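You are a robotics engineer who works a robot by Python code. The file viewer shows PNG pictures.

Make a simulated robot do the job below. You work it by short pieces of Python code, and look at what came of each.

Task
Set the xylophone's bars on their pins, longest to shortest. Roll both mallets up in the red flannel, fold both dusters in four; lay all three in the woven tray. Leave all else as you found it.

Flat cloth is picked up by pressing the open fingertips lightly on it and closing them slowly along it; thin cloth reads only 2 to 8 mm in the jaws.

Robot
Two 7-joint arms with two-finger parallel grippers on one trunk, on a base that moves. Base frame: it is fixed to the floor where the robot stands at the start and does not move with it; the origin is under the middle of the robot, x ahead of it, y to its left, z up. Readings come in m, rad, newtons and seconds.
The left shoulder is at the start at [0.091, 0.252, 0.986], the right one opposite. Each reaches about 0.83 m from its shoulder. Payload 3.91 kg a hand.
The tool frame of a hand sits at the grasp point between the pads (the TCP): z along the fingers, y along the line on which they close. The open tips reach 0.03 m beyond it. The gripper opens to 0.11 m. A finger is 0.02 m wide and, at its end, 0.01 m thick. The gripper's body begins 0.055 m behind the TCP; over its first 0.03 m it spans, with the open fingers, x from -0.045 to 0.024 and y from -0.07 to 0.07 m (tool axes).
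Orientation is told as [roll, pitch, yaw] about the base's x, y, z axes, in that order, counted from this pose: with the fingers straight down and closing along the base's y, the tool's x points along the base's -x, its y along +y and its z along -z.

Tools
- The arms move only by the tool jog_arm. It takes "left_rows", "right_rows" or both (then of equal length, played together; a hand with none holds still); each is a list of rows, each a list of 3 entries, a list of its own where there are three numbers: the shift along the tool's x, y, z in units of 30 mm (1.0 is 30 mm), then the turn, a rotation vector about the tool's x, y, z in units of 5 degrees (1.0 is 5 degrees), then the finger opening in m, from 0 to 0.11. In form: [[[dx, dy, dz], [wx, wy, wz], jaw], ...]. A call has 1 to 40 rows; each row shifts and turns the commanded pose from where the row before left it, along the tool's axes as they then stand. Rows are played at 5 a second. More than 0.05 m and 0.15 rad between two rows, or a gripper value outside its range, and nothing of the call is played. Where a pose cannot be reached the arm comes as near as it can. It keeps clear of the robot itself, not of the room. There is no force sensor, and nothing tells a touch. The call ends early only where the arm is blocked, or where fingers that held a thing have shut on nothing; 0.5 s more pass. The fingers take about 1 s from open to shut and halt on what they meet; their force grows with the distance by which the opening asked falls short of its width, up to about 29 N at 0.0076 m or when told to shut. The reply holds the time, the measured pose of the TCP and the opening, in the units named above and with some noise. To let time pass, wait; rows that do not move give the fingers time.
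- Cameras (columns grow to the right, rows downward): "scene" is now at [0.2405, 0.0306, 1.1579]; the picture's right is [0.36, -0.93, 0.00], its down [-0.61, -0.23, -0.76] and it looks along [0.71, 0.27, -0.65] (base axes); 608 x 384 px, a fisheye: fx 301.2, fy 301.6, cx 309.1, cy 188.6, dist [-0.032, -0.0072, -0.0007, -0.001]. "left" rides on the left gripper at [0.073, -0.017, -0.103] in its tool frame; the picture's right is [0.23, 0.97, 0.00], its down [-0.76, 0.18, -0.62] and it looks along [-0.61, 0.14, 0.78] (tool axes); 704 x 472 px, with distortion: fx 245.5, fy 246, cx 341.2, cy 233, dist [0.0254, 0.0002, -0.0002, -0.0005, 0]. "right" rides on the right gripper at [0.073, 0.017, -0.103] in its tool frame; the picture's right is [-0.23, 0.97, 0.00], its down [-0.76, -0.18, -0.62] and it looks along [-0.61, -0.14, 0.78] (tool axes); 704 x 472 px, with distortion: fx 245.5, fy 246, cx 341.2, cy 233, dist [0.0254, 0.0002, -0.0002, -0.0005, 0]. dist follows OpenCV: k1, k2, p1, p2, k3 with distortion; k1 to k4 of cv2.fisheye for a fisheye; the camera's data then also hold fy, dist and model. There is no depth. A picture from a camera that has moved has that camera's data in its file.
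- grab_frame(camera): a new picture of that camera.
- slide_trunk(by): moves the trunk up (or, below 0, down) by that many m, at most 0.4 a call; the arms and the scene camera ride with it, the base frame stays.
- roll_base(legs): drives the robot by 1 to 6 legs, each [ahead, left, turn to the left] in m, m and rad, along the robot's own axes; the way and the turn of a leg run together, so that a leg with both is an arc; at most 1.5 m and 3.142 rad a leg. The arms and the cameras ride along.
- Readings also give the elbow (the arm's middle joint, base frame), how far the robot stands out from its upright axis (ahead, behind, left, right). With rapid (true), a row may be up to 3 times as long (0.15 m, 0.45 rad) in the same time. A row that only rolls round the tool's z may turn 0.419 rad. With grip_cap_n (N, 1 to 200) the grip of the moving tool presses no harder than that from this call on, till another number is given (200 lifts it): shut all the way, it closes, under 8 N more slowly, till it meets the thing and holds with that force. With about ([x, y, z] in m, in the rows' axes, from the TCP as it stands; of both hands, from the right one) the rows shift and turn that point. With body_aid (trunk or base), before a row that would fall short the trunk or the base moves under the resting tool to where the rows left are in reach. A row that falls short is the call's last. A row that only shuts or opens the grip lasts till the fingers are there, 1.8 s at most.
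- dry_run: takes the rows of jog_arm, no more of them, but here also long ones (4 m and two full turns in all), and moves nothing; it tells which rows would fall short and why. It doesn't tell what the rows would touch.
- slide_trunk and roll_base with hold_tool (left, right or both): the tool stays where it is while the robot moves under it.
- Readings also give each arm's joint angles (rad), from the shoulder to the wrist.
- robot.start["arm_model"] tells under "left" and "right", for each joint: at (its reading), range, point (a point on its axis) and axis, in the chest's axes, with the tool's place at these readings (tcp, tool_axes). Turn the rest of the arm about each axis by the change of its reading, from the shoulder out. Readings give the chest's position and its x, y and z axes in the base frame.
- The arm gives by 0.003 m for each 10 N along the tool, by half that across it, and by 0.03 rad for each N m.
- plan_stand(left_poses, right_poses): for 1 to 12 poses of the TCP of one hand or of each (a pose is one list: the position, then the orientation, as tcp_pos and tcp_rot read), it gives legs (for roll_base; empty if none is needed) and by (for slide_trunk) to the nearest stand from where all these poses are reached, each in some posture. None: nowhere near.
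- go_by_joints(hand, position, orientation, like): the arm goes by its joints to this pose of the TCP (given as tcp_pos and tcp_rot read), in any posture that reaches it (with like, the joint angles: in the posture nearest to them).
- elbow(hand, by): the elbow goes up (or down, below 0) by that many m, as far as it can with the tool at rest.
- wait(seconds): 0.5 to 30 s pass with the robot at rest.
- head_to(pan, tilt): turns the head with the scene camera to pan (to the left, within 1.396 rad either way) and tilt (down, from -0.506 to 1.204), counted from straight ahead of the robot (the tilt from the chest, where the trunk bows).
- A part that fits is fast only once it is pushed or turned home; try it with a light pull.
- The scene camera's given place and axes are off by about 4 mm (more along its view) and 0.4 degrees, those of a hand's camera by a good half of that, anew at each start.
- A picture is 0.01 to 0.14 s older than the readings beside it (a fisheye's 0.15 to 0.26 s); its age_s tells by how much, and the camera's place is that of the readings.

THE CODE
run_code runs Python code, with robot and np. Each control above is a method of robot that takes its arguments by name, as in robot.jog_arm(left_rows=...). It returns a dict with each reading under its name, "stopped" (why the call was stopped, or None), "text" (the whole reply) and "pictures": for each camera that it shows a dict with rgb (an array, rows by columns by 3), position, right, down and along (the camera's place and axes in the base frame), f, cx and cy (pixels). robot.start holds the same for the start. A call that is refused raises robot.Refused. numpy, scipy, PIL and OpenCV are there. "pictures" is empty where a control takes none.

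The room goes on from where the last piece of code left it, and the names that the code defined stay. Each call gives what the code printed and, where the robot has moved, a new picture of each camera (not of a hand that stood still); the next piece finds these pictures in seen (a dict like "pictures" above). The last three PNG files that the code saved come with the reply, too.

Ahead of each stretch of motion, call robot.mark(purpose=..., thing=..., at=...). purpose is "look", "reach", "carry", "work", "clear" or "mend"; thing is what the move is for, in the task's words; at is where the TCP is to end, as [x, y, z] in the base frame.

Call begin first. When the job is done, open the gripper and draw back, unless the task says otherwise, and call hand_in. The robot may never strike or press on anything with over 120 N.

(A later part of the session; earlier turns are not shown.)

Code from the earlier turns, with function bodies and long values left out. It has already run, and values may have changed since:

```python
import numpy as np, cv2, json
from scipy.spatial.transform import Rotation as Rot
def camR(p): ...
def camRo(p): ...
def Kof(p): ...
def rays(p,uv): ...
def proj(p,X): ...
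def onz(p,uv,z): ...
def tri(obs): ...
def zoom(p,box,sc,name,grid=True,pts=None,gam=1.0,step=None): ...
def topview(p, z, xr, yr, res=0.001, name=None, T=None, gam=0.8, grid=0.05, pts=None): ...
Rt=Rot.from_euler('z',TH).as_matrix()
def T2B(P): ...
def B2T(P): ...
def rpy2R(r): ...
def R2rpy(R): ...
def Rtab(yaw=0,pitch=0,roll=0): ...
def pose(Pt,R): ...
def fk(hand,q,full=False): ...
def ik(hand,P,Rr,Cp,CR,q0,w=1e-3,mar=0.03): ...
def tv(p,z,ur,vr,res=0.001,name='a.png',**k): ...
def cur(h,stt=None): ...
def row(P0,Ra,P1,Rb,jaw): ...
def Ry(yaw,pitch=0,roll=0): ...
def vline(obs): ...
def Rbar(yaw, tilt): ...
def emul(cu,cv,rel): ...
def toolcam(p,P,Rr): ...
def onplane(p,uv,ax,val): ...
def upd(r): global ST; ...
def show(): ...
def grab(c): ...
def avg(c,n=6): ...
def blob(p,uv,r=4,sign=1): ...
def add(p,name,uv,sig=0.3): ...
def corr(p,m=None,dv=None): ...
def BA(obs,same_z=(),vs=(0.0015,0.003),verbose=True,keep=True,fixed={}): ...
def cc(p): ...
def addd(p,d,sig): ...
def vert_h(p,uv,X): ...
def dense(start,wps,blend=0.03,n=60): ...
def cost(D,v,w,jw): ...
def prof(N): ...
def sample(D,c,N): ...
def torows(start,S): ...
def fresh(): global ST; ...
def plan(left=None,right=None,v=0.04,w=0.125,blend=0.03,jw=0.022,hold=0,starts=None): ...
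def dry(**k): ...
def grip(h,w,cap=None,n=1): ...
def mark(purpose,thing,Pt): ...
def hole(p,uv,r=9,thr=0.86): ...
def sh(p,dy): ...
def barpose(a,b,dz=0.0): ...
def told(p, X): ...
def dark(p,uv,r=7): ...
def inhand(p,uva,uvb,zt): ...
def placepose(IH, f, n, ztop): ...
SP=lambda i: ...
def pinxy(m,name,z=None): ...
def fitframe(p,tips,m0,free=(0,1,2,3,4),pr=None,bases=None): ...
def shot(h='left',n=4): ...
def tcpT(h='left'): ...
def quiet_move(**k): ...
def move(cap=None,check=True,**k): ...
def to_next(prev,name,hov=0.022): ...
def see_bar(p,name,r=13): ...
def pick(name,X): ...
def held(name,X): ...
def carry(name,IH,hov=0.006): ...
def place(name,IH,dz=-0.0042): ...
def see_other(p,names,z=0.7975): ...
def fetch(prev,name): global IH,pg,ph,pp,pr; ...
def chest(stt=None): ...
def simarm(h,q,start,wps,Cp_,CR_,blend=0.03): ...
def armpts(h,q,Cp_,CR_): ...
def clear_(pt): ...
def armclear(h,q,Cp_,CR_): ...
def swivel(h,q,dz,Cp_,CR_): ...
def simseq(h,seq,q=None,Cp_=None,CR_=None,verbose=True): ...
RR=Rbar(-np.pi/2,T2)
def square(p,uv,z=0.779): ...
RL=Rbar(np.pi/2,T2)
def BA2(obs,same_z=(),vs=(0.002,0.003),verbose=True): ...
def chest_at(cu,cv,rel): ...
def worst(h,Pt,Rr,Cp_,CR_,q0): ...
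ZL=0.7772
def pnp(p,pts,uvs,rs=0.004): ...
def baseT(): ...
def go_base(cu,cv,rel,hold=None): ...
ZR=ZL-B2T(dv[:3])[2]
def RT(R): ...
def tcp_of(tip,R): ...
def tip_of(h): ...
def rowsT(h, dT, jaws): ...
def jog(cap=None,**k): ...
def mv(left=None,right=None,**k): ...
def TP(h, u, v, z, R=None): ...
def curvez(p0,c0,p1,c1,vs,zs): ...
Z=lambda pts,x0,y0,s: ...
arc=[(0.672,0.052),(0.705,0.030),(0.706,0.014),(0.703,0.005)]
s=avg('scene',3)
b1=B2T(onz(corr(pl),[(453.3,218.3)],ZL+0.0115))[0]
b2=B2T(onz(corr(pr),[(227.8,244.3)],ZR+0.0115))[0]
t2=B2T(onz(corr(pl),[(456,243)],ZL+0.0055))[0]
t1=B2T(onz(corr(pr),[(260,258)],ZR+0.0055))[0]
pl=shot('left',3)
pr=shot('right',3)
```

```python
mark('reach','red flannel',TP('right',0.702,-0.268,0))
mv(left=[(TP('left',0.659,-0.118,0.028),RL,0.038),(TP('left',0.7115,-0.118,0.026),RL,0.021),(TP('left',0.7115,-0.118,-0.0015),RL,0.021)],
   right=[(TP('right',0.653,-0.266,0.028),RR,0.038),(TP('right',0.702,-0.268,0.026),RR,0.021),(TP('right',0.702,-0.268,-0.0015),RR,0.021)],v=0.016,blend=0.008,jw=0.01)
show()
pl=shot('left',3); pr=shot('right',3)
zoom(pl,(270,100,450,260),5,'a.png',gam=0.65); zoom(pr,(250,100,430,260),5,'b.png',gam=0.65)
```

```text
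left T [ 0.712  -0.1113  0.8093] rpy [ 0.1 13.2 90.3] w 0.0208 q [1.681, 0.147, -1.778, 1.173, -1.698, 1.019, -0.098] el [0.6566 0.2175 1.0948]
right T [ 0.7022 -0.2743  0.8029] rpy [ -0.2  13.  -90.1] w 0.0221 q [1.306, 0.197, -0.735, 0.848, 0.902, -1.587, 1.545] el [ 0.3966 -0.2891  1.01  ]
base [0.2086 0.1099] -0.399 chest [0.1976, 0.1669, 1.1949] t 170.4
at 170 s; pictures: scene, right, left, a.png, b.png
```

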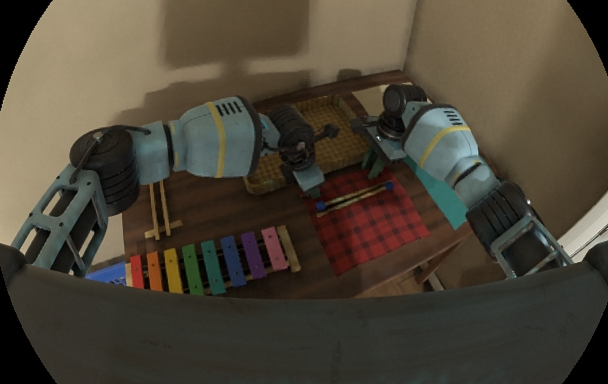

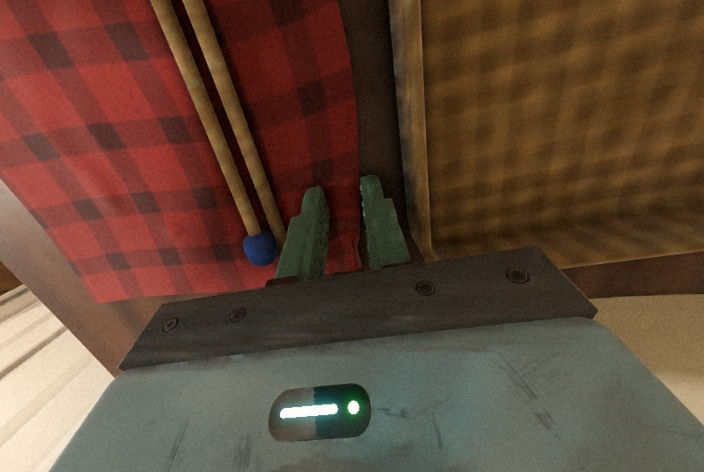

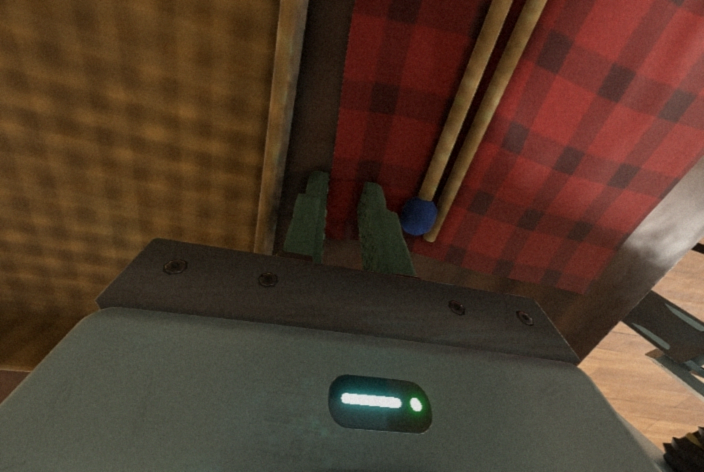

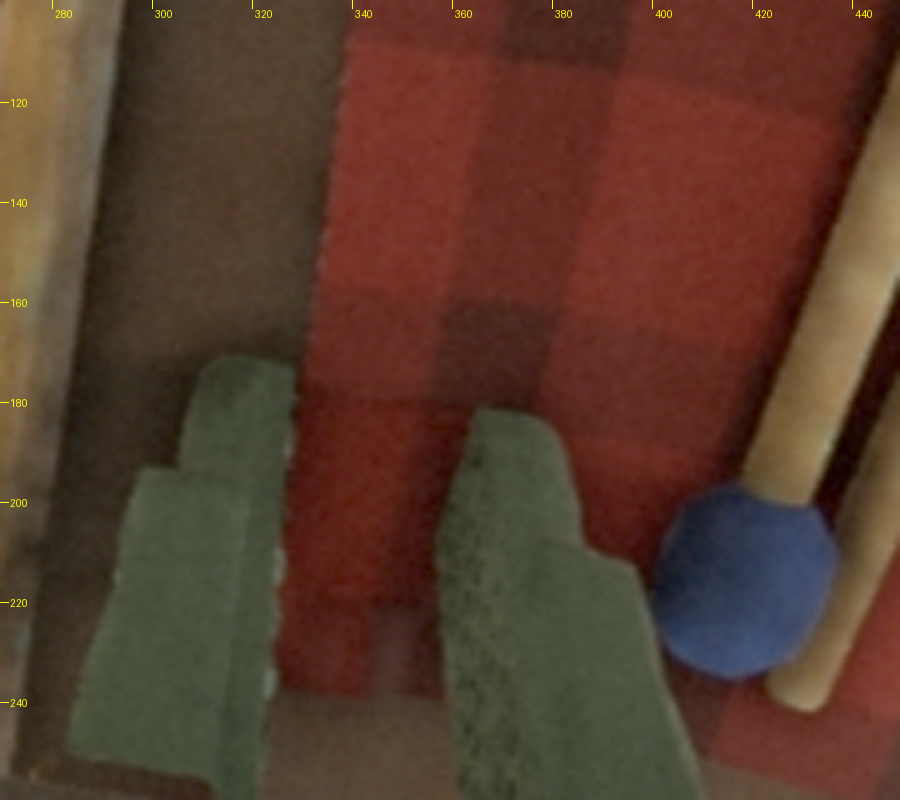

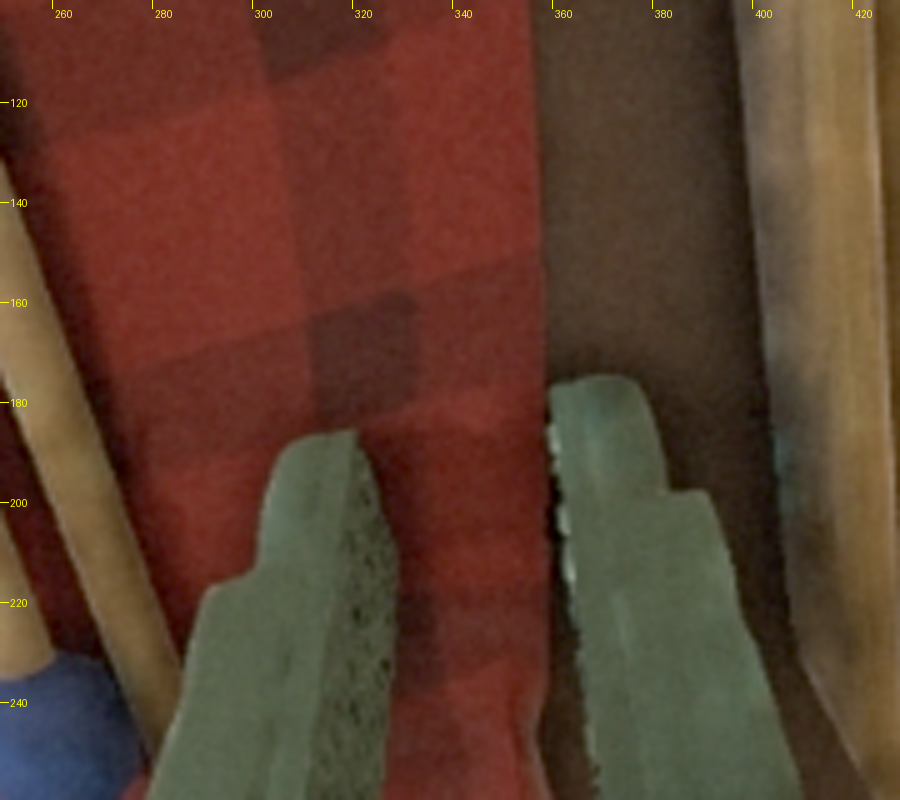

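```python
mark('work','red flannel',TP('right',0.702,-0.268,0))
js=[0.017,0.013,0.009,0.005,0.0,0.0]
r=jog(left=rowsT('left',[0,0,0],js),right=rowsT('right',[0,0,0],js),cap=20)
show()
pl=shot('left',3); pr=shot('right',3)
zoom(pl,(270,60,450,240),5,'a.png',gam=0.65); zoom(pr,(250,60,430,240),5,'b.png',gam=0.65)
def lean(R,deg):
    # lean the wrist toward the robot (deg>0) about the table's v axis
    return Rot.from_rotvec(Rt@np.array([0,-np.radians(deg),0])).as_matrix()@R
print(RT(lean(RL,45))[:,2].round(2))
for h,R,v in(('left',RL,-0.118),('right',RR,-0.268)):
    _=simseq(h,[(TP(h,0.69,v,0.035,lean(R,10)),lean(R,10)),(TP(h,0.665,v,0.045,lean(R,30)),lean(R,30)),(TP(h,0.645,v,0.033,lean(R,50)),lean(R,50)),(TP(h,0.635,v,0.026,lean(R,58)),lean(R,58))])
```

```text
left T [ 0.7117 -0.1115  0.8092] rpy [ 0.1 13.2 90. ] w 0.0019 q [1.681, 0.145, -1.778, 1.173, -1.698, 1.021, -0.099] el [0.6566 0.2175 1.0948]
right T [ 0.7021 -0.2741  0.8026] rpy [ -0.3  12.8 -90.1] w 0.0019 q [1.306, 0.197, -0.737, 0.852, 0.901, -1.587, 1.548] el [ 0.3964 -0.2891  1.009 ]
base [0.2086 0.1099] -0.399 chest [0.1978, 0.1668, 1.1948] t 173.2
[ 0.69 -0.22 -0.69]
l [ 0.685 -0.111  0.844] q [ 1.78  0.17 -1.85  1.44 -1.92  1.06  0.22] el [0.67 0.22 1.13] clear 0.323 err 0.000
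l [ 0.65  -0.111  0.85 ] q [ 1.83  0.08 -1.98  1.65 -2.34  1.25  0.63] el [0.66 0.2  1.14] clear 0.361 err 0.000
l [ 0.623 -0.111  0.832] q [ 1.77 -0.09 -2.15  1.66 -2.62  1.52  0.85] el [0.63 0.15 1.11] clear 0.370 err 0.000
l [ 0.61  -0.111  0.822] q [ 1.72 -0.18 -2.23  1.61 -2.71  1.63  0.9 ] el [0.61 0.13 1.1 ] clear 0.400 err 0.000
r [ 0.685 -0.275  0.838] q [ 1.17  0.35 -0.67  1.26  0.91 -1.57  1.65] el [ 0.35 -0.32  0.98] clear 0.152 err 0.000
r [ 0.65  -0.275  0.844] q [ 0.9   0.52 -0.56  1.66  0.87 -1.3   1.66] el [ 0.26 -0.34  0.94] clear 0.125 err 0.000
r [ 0.623 -0.275  0.826] q [ 0.61  0.6  -0.46  1.81  0.82 -0.85  1.53] el [ 0.17 -0.34  0.92] clear 0.125 err 0.000
r [ 0.61  -0.275  0.815] q [ 0.51  0.62 -0.44  1.82  0.85 -0.64  1.43] el [ 0.15 -0.33  0.92] clear 0.133 err 0.000
at 173 s; pictures: scene, right, left, a.png, b.png
```

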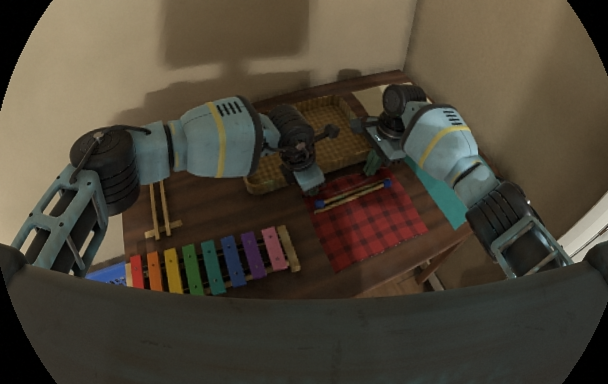

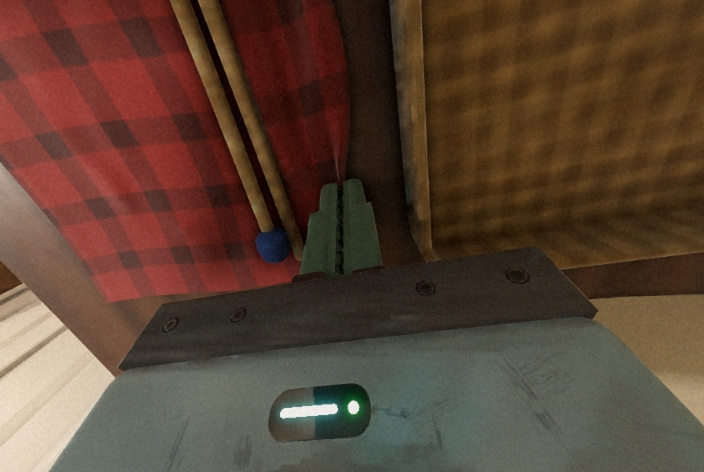

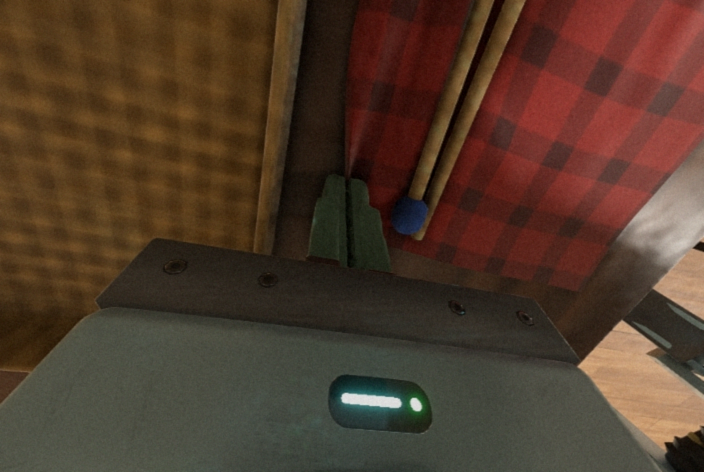

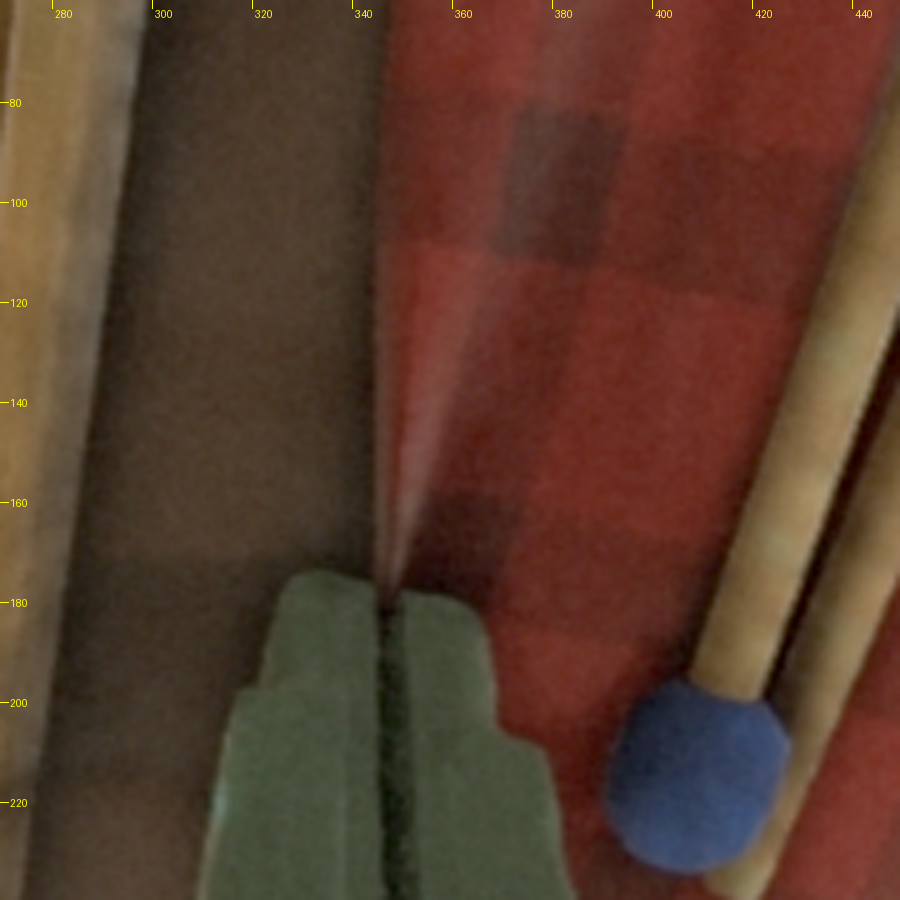

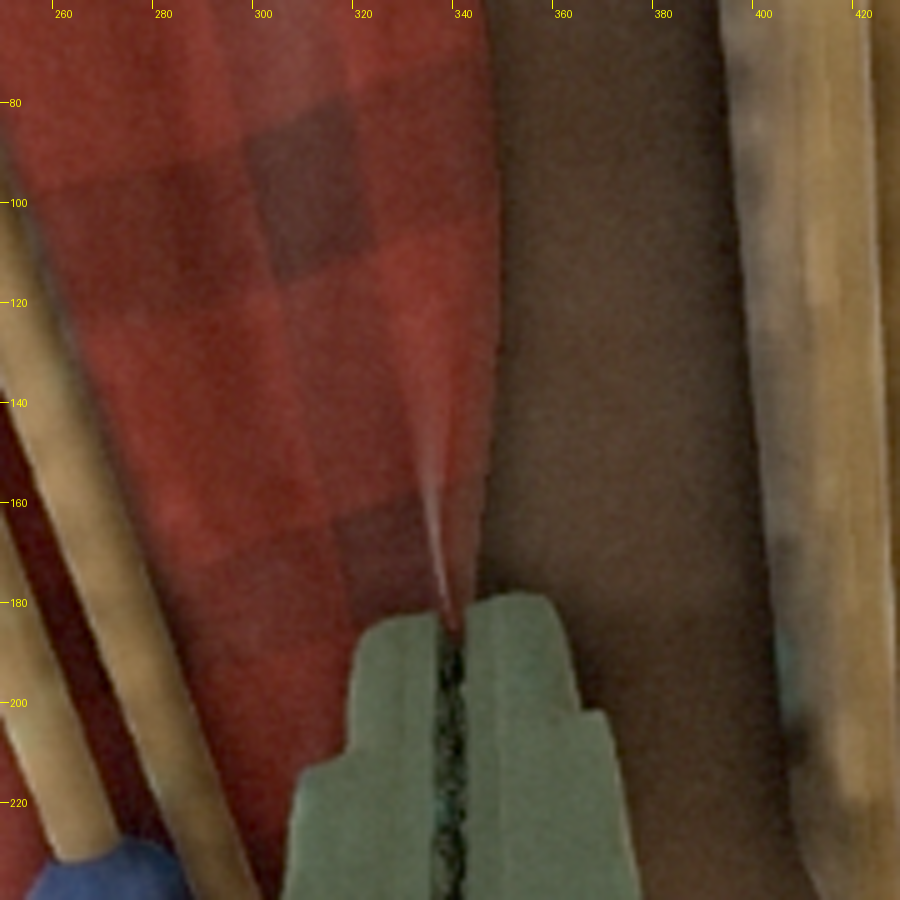

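```python
arc=[(0.705,0.020,10),(0.684,0.031,28),(0.662,0.029,45)]
L=[(TP('left',u,-0.117,z,lean(RL,a)),lean(RL,a),0) for u,z,a in arc]
Rr_=[(TP('right',u-0.010,-0.269,z-0.001,lean(RR,a)),lean(RR,a),0) for u,z,a in arc]
mark('work','red flannel',Rr_[-1][0])
mv(left=L,right=Rr_,v=0.016,w=0.09,blend=0.008)
show()
pl=shot('left',3); pr=shot('right',3)
zoom(pl,(240,0,480,240),4,'a.png',gam=0.65); zoom(pr,(220,0,460,240),4,'b.png',gam=0.65)
s=avg('scene',3); zoom(s,(280,150,450,295),6,'c.png',gam=0.8)
```

```text
left T [ 0.6418 -0.1107  0.83  ] rpy [-45.8   9.1  80.9] w 0.0019 q [1.778, -0.035, -2.115, 1.641, -2.576, 1.417, 0.794] el [0.6383 0.1648 1.118 ]
right T [ 0.6314 -0.2757  0.8237] rpy [ 45.5   9.1 -80.9] w 0.0019 q [0.698, 0.602, -0.527, 1.77, 0.829, -0.939, 1.593] el [ 0.1944 -0.3459  0.9281]
base [0.2086 0.1099] -0.399 chest [0.1981, 0.1668, 1.195] t 175.9
at 176 s; pictures: scene, right, left, a.png, b.png, c.png
```

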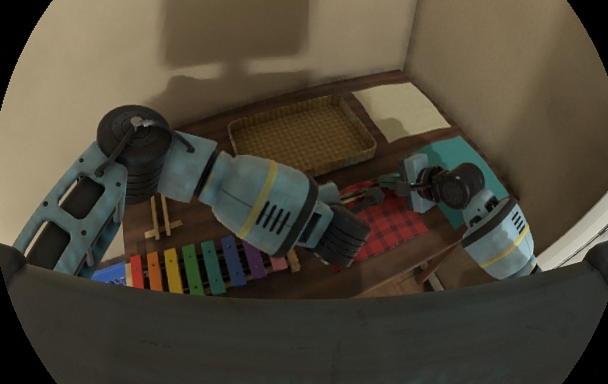

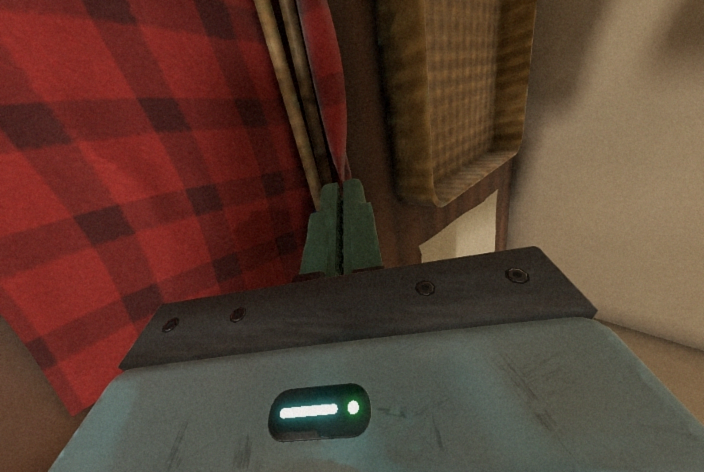

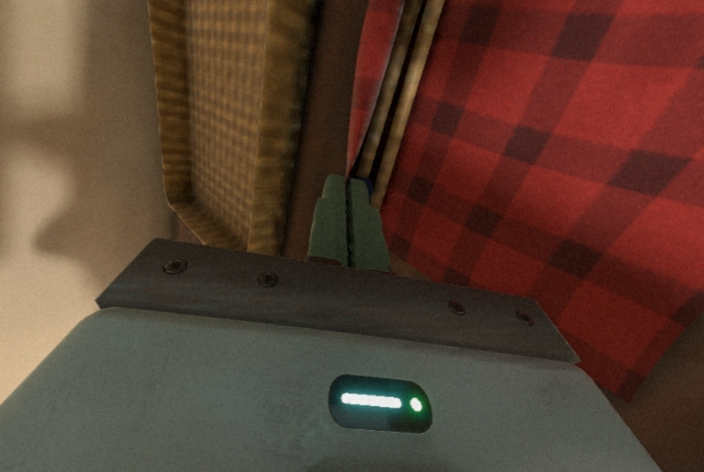

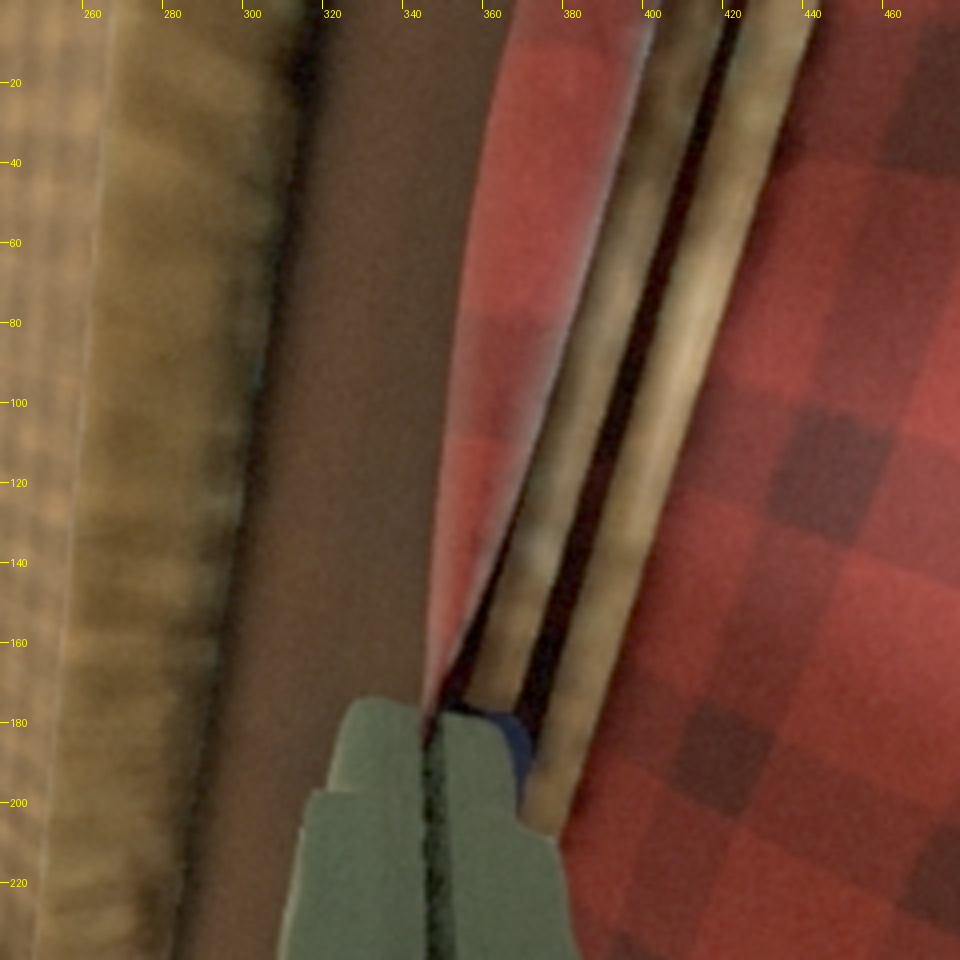

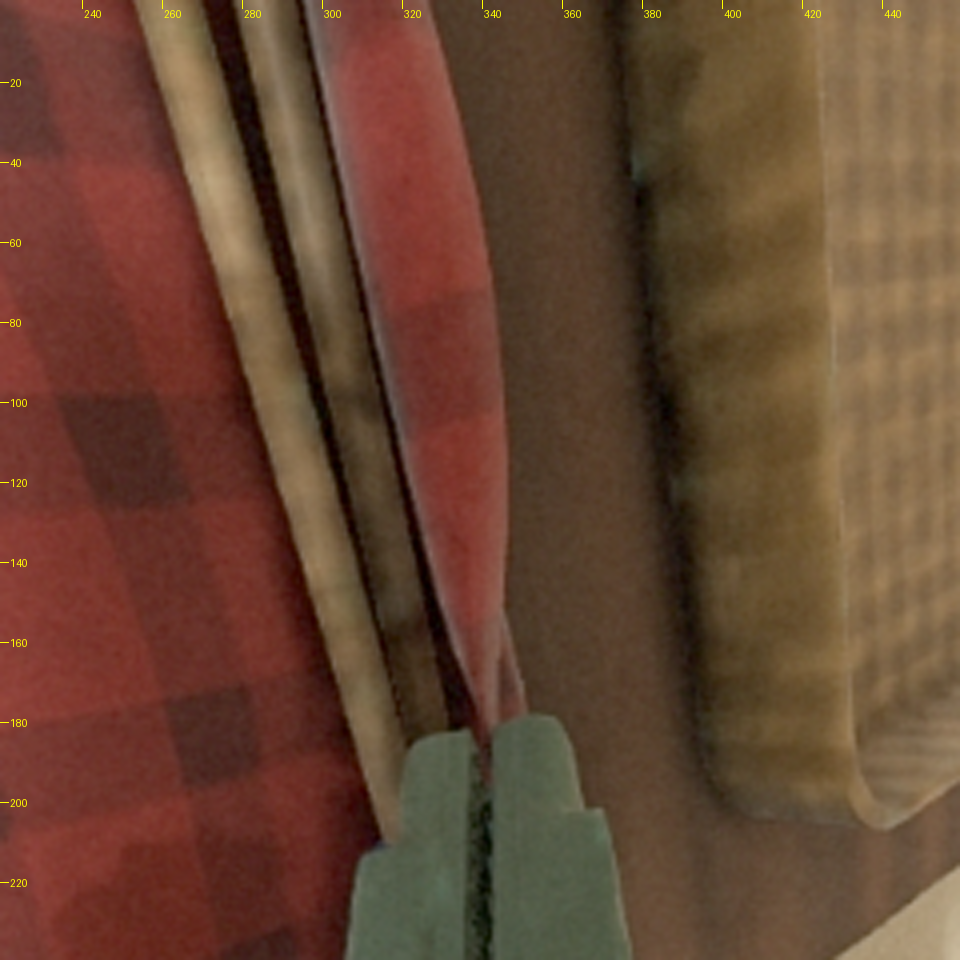

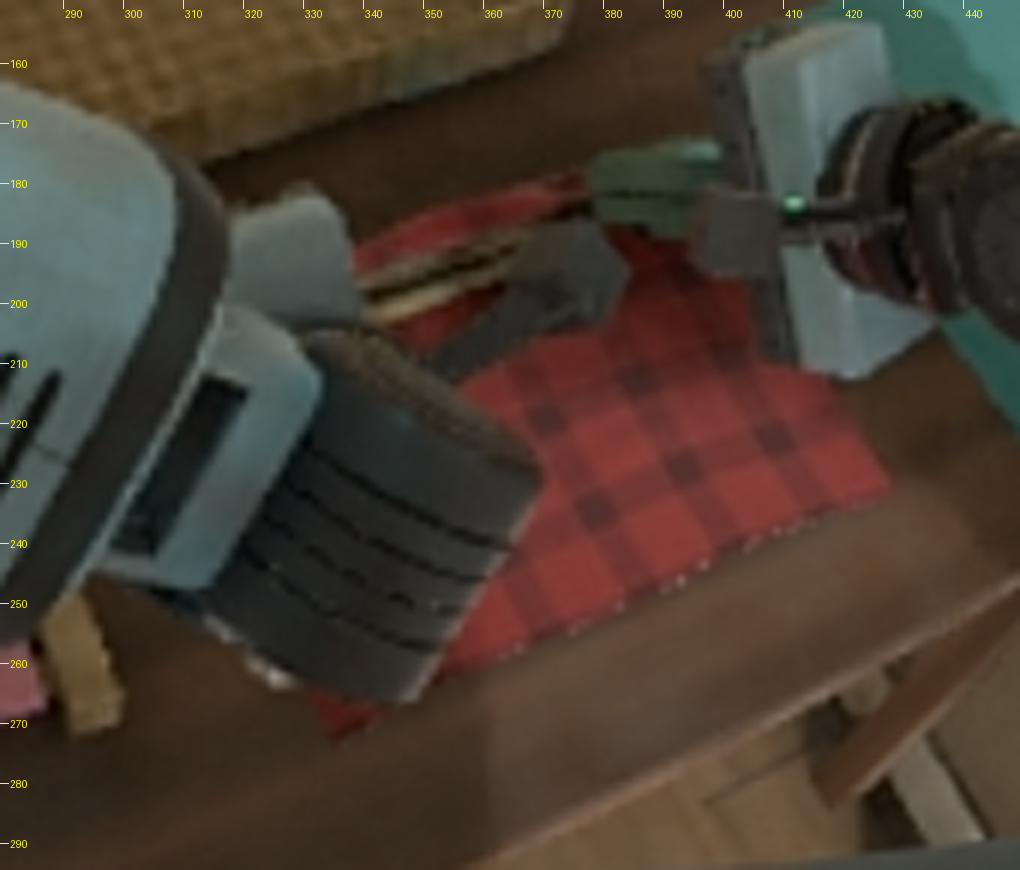

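```python
RL45,RR45=lean(RL,45),lean(RR,45)
mark('work','red flannel',TP('right',0.640,-0.269,0.026,RR45))
mv(left=[(TP('left',0.650,-0.117,0.026,RL45),RL45,0)],right=[(TP('right',0.640,-0.269,0.026,RR45),RR45,0)],v=0.008)
pl=shot('left',3); pr=shot('right',3)
zoom(pl,(240,0,480,240),3,'c.png',gam=0.65)
mark('clear','red flannel',TP('right',0.644,-0.269,0.030,RR45))
mv(left=[(TP('left',0.654,-0.117,0.030,RL45),RL45,0.016)],right=[(TP('right',0.644,-0.269,0.030,RR45),RR45,0.016)],jw=0.008,hold=2)
show()
pl=shot('left',3); pr=shot('right',3)
zoom(pl,(240,0,480,240),4,'a.png',gam=0.65); zoom(pr,(220,0,460,240),4,'b.png',gam=0.65)
```

```text
left T [ 0.6335 -0.1111  0.831 ] rpy [-45.7   9.3  80.9] w 0.0157 q [1.791, -0.049, -2.121, 1.66, -2.566, 1.431, 0.815] el [0.6367 0.1599 1.1201]
right T [ 0.6235 -0.2757  0.8252] rpy [ 45.4   9.1 -80.9] w 0.0144 q [0.679, 0.62, -0.515, 1.805, 0.829, -0.946, 1.606] el [ 0.1876 -0.3478  0.9279]
base [0.2086 0.1099] -0.399 chest [0.1984, 0.1669, 1.1936] t 178.6
at 179 s; pictures: scene, right, left, c.png, a.png, b.png
```

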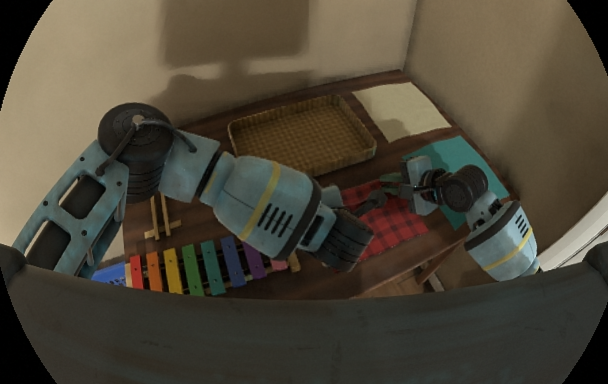

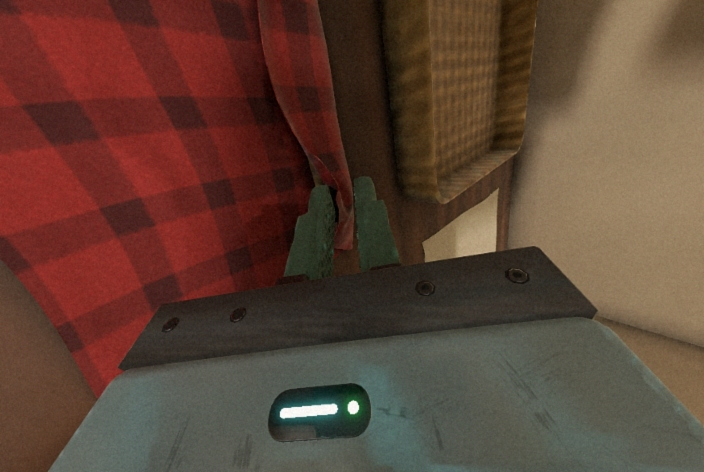

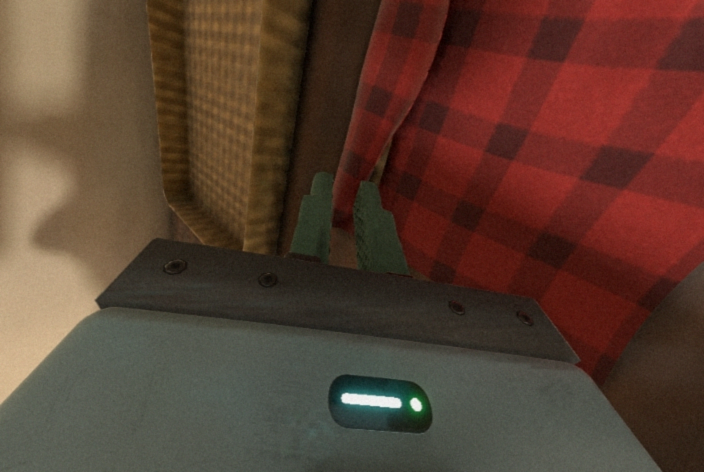

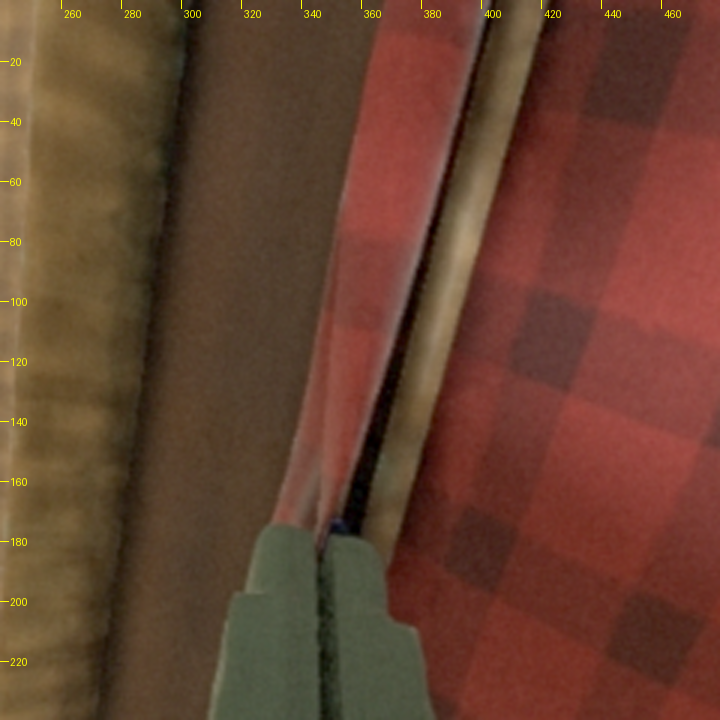

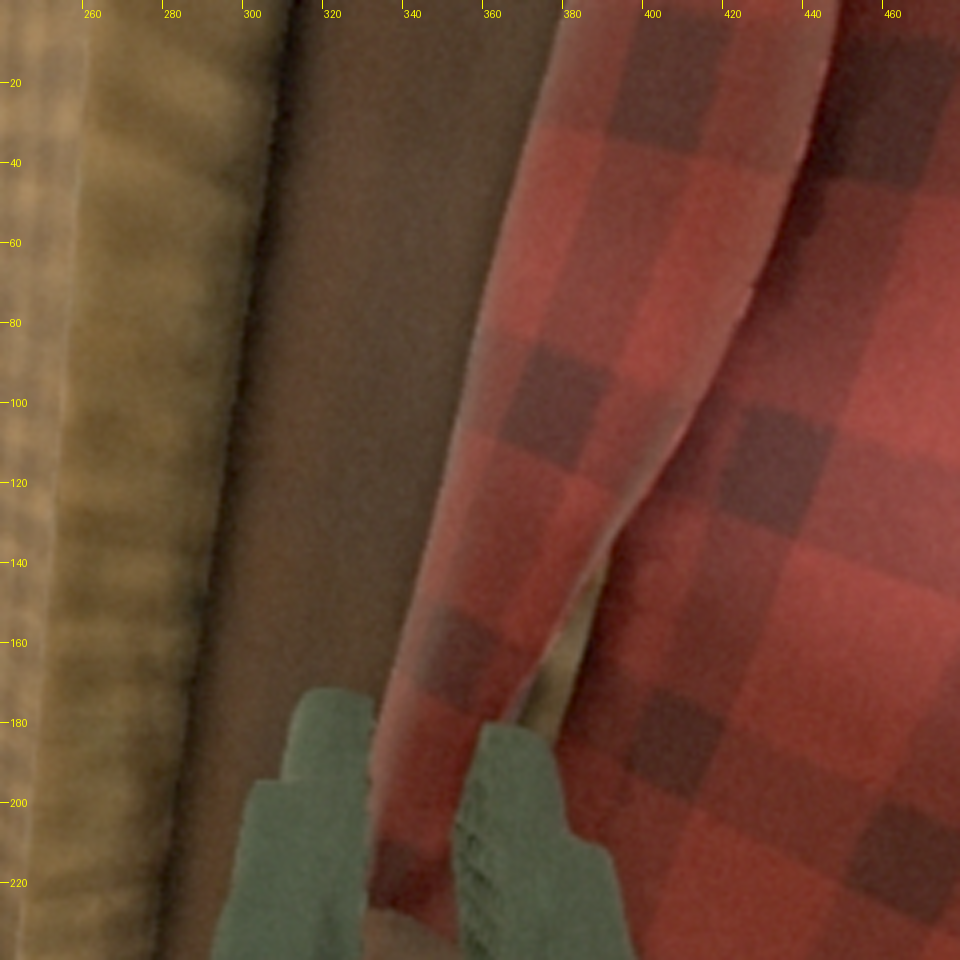

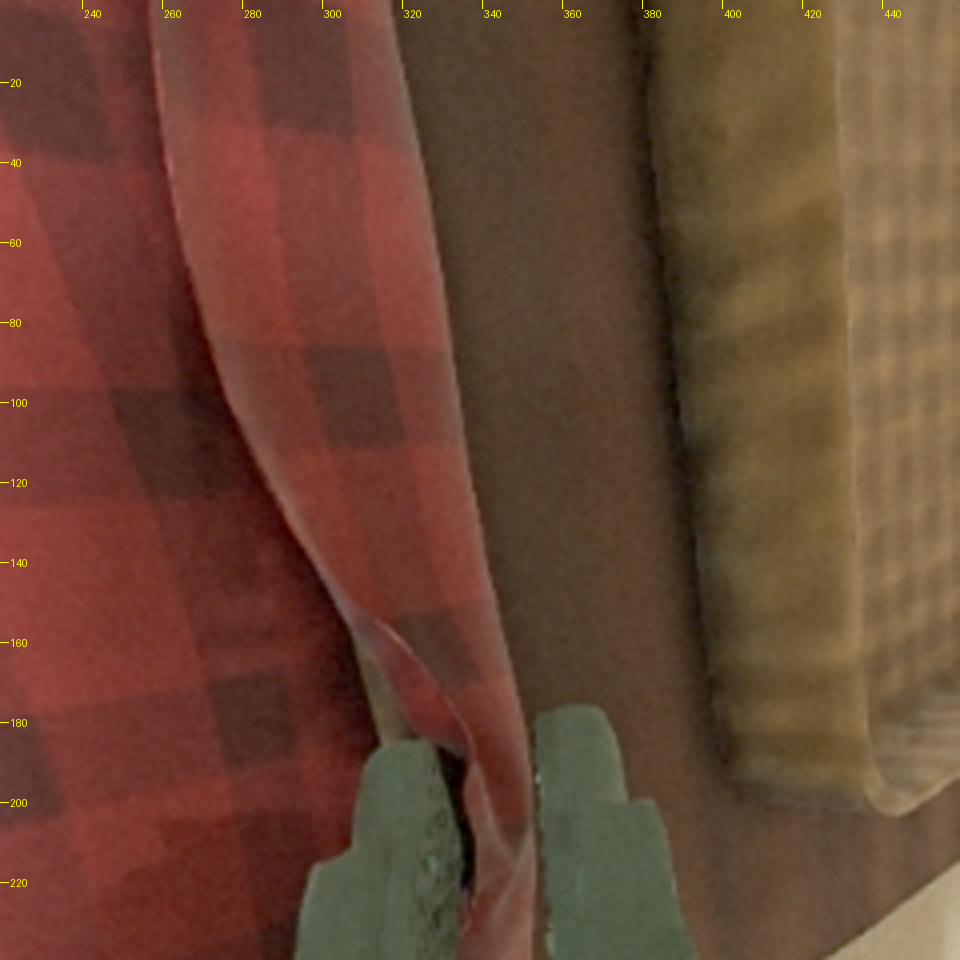

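```python
mark('reach','red flannel',TP('right',0.515,-0.275,0.025))
mv(left=[(TP('left',0.625,-0.117,0.030,RL45),RL45,0.016),(TP('left',0.525,-0.115,0.028),RL,0.024)],
   right=[(TP('right',0.615,-0.269,0.028,RR45),RR45,0.016),(TP('right',0.517,-0.277,0.028),RR,0.024)],v=0.022,w=0.11,blend=0.012)
show()
pl=shot('left',3); pr=shot('right',3)
_=tv(corr(pl),ZL,(0.48,0.70),(-0.22,-0.04),0.00022,'a.png',gam=0.7)
_=tv(corr(pr),ZR,(0.48,0.70),(-0.35,-0.17),0.00022,'b.png',gam=0.7)
s=avg('scene',5); zoom(s,(290,150,430,260),7,'c.png',gam=0.75)
```

```text
left T [ 0.5249 -0.109   0.8375] rpy [ 0.3 13.2 90.3] w 0.0246 q [1.693, 0.108, -1.813, 1.749, -1.995, 1.161, 0.576] el [0.6531 0.2061 1.0959]
right T [ 0.5169 -0.2841  0.8325] rpy [ -0.1  12.9 -90.3] w 0.0234 q [0.887, 0.702, -0.634, 1.826, 1.089, -1.738, 1.883] el [ 0.2187 -0.3827  0.9659]
base [0.2086 0.1099] -0.399 chest [0.1985, 0.1668, 1.1932] t 181.3
at 181 s; pictures: scene, right, left, a.png, b.png, c.png
```

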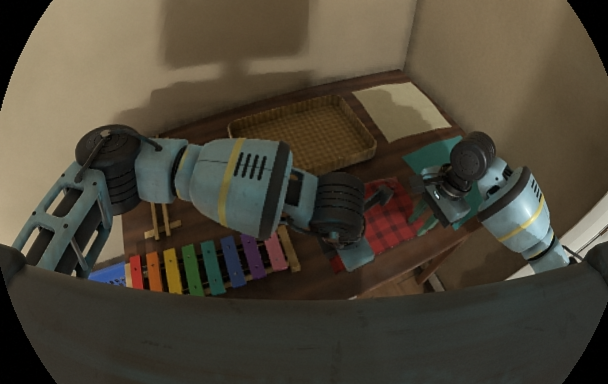

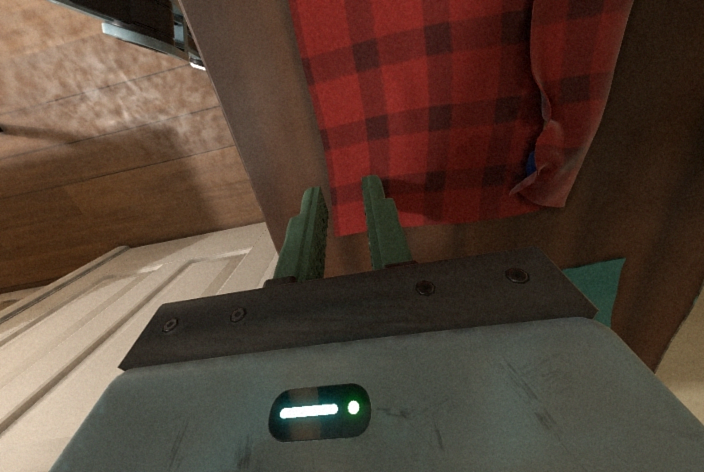

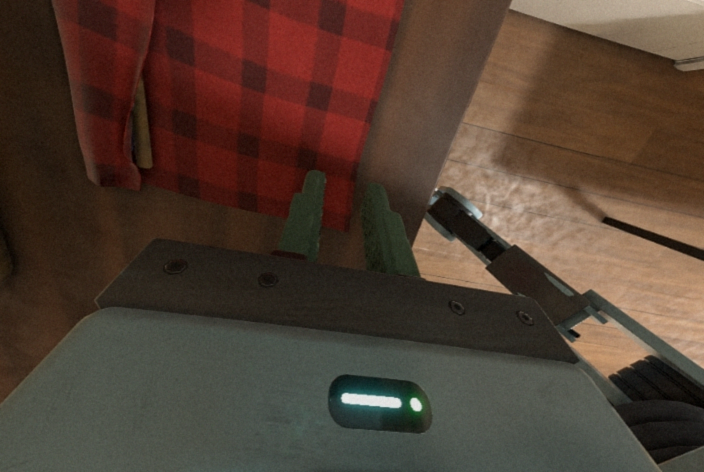

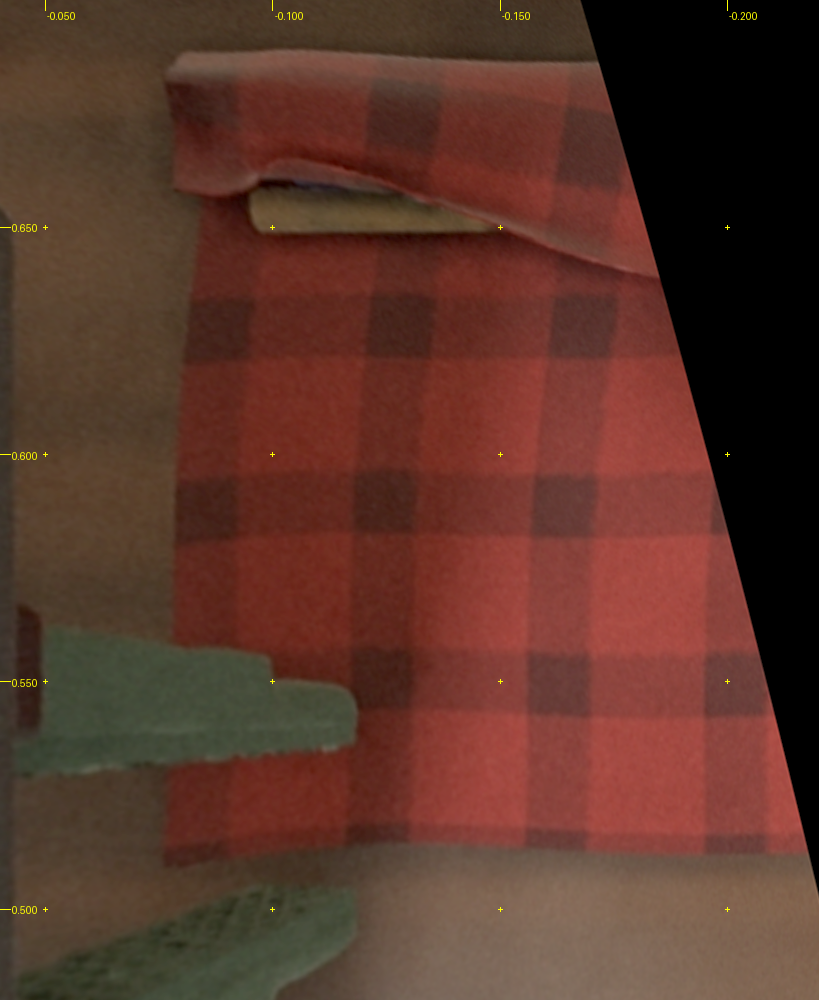

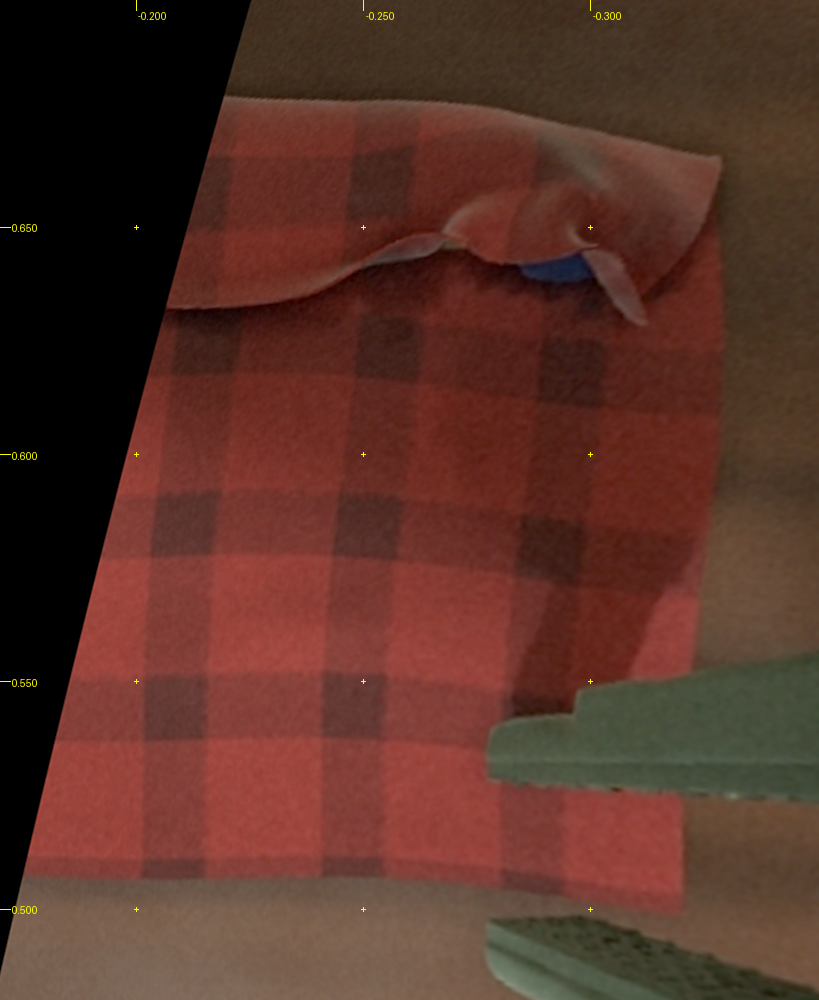

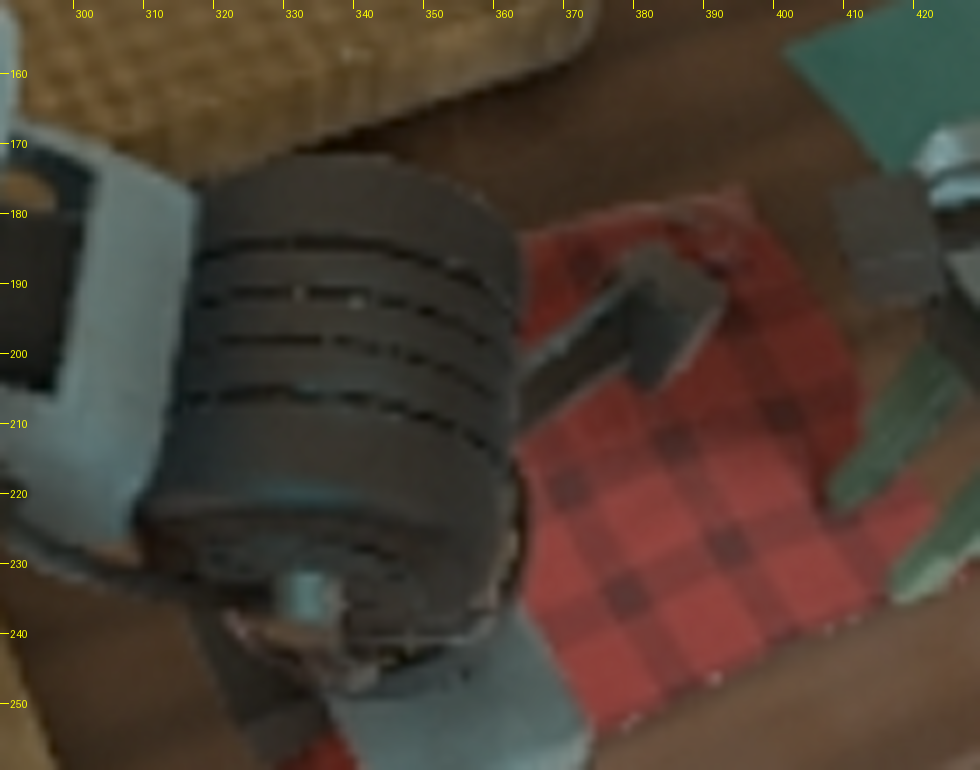

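```python
mark('reach','red flannel',TP('right',0.521,-0.277,0))
mv(left=[(TP('left',0.530,-0.115,-0.0017),RL,0.024)],right=[(TP('right',0.521,-0.277,-0.0017),RR,0.024)],v=0.015)
show()
mark('work','red flannel',TP('right',0.521,-0.277,0))
js=[0.020,0.016,0.012,0.008,0.004,0.0,0.0]
r=jog(left=rowsT('left',[0,0,0],js),right=rowsT('right',[0,0,0],js),cap=20)
show()
pl=shot('left',3); pr=shot('right',3)
_=tv(corr(pl),ZL,(0.48,0.70),(-0.22,-0.04),0.00025,'a.png',gam=0.7)
_=tv(corr(pr),ZR,(0.48,0.70),(-0.35,-0.17),0.00025,'b.png',gam=0.7)
```

```text
left T [ 0.5297 -0.1089  0.8102] rpy [ 0.4 13.3 90.2] w 0.0218 q [1.646, 0.103, -1.84, 1.691, -2.03, 1.119, 0.546] el [0.648  0.2067 1.08  ]
right T [ 0.5212 -0.2837  0.8061] rpy [ -0.2  12.9 -90.2] w 0.0237 q [0.867, 0.677, -0.654, 1.763, 1.049, -1.686, 1.84] el [ 0.2186 -0.3754  0.9591]
base [0.2086 0.1099] -0.399 chest [0.1977, 0.1671, 1.1934] t 182.8
left T [ 0.5301 -0.1091  0.8102] rpy [ 0.3 13.3 90.2] w 0.0019 q [1.646, 0.105, -1.838, 1.691, -2.033, 1.121, 0.546] el [0.648  0.2067 1.08  ]
right T [ 0.5216 -0.2835  0.8062] rpy [ -0.1  12.9 -90.1] w 0.0019 q [0.867, 0.677, -0.654, 1.763, 1.051, -1.686, 1.838] el [ 0.2186 -0.3754  0.9591]
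base [0.2086 0.1099] -0.399 chest [0.1979, 0.1671, 1.1933] t 185.8
at 186 s; pictures: scene, right, left, a.png, b.png
```

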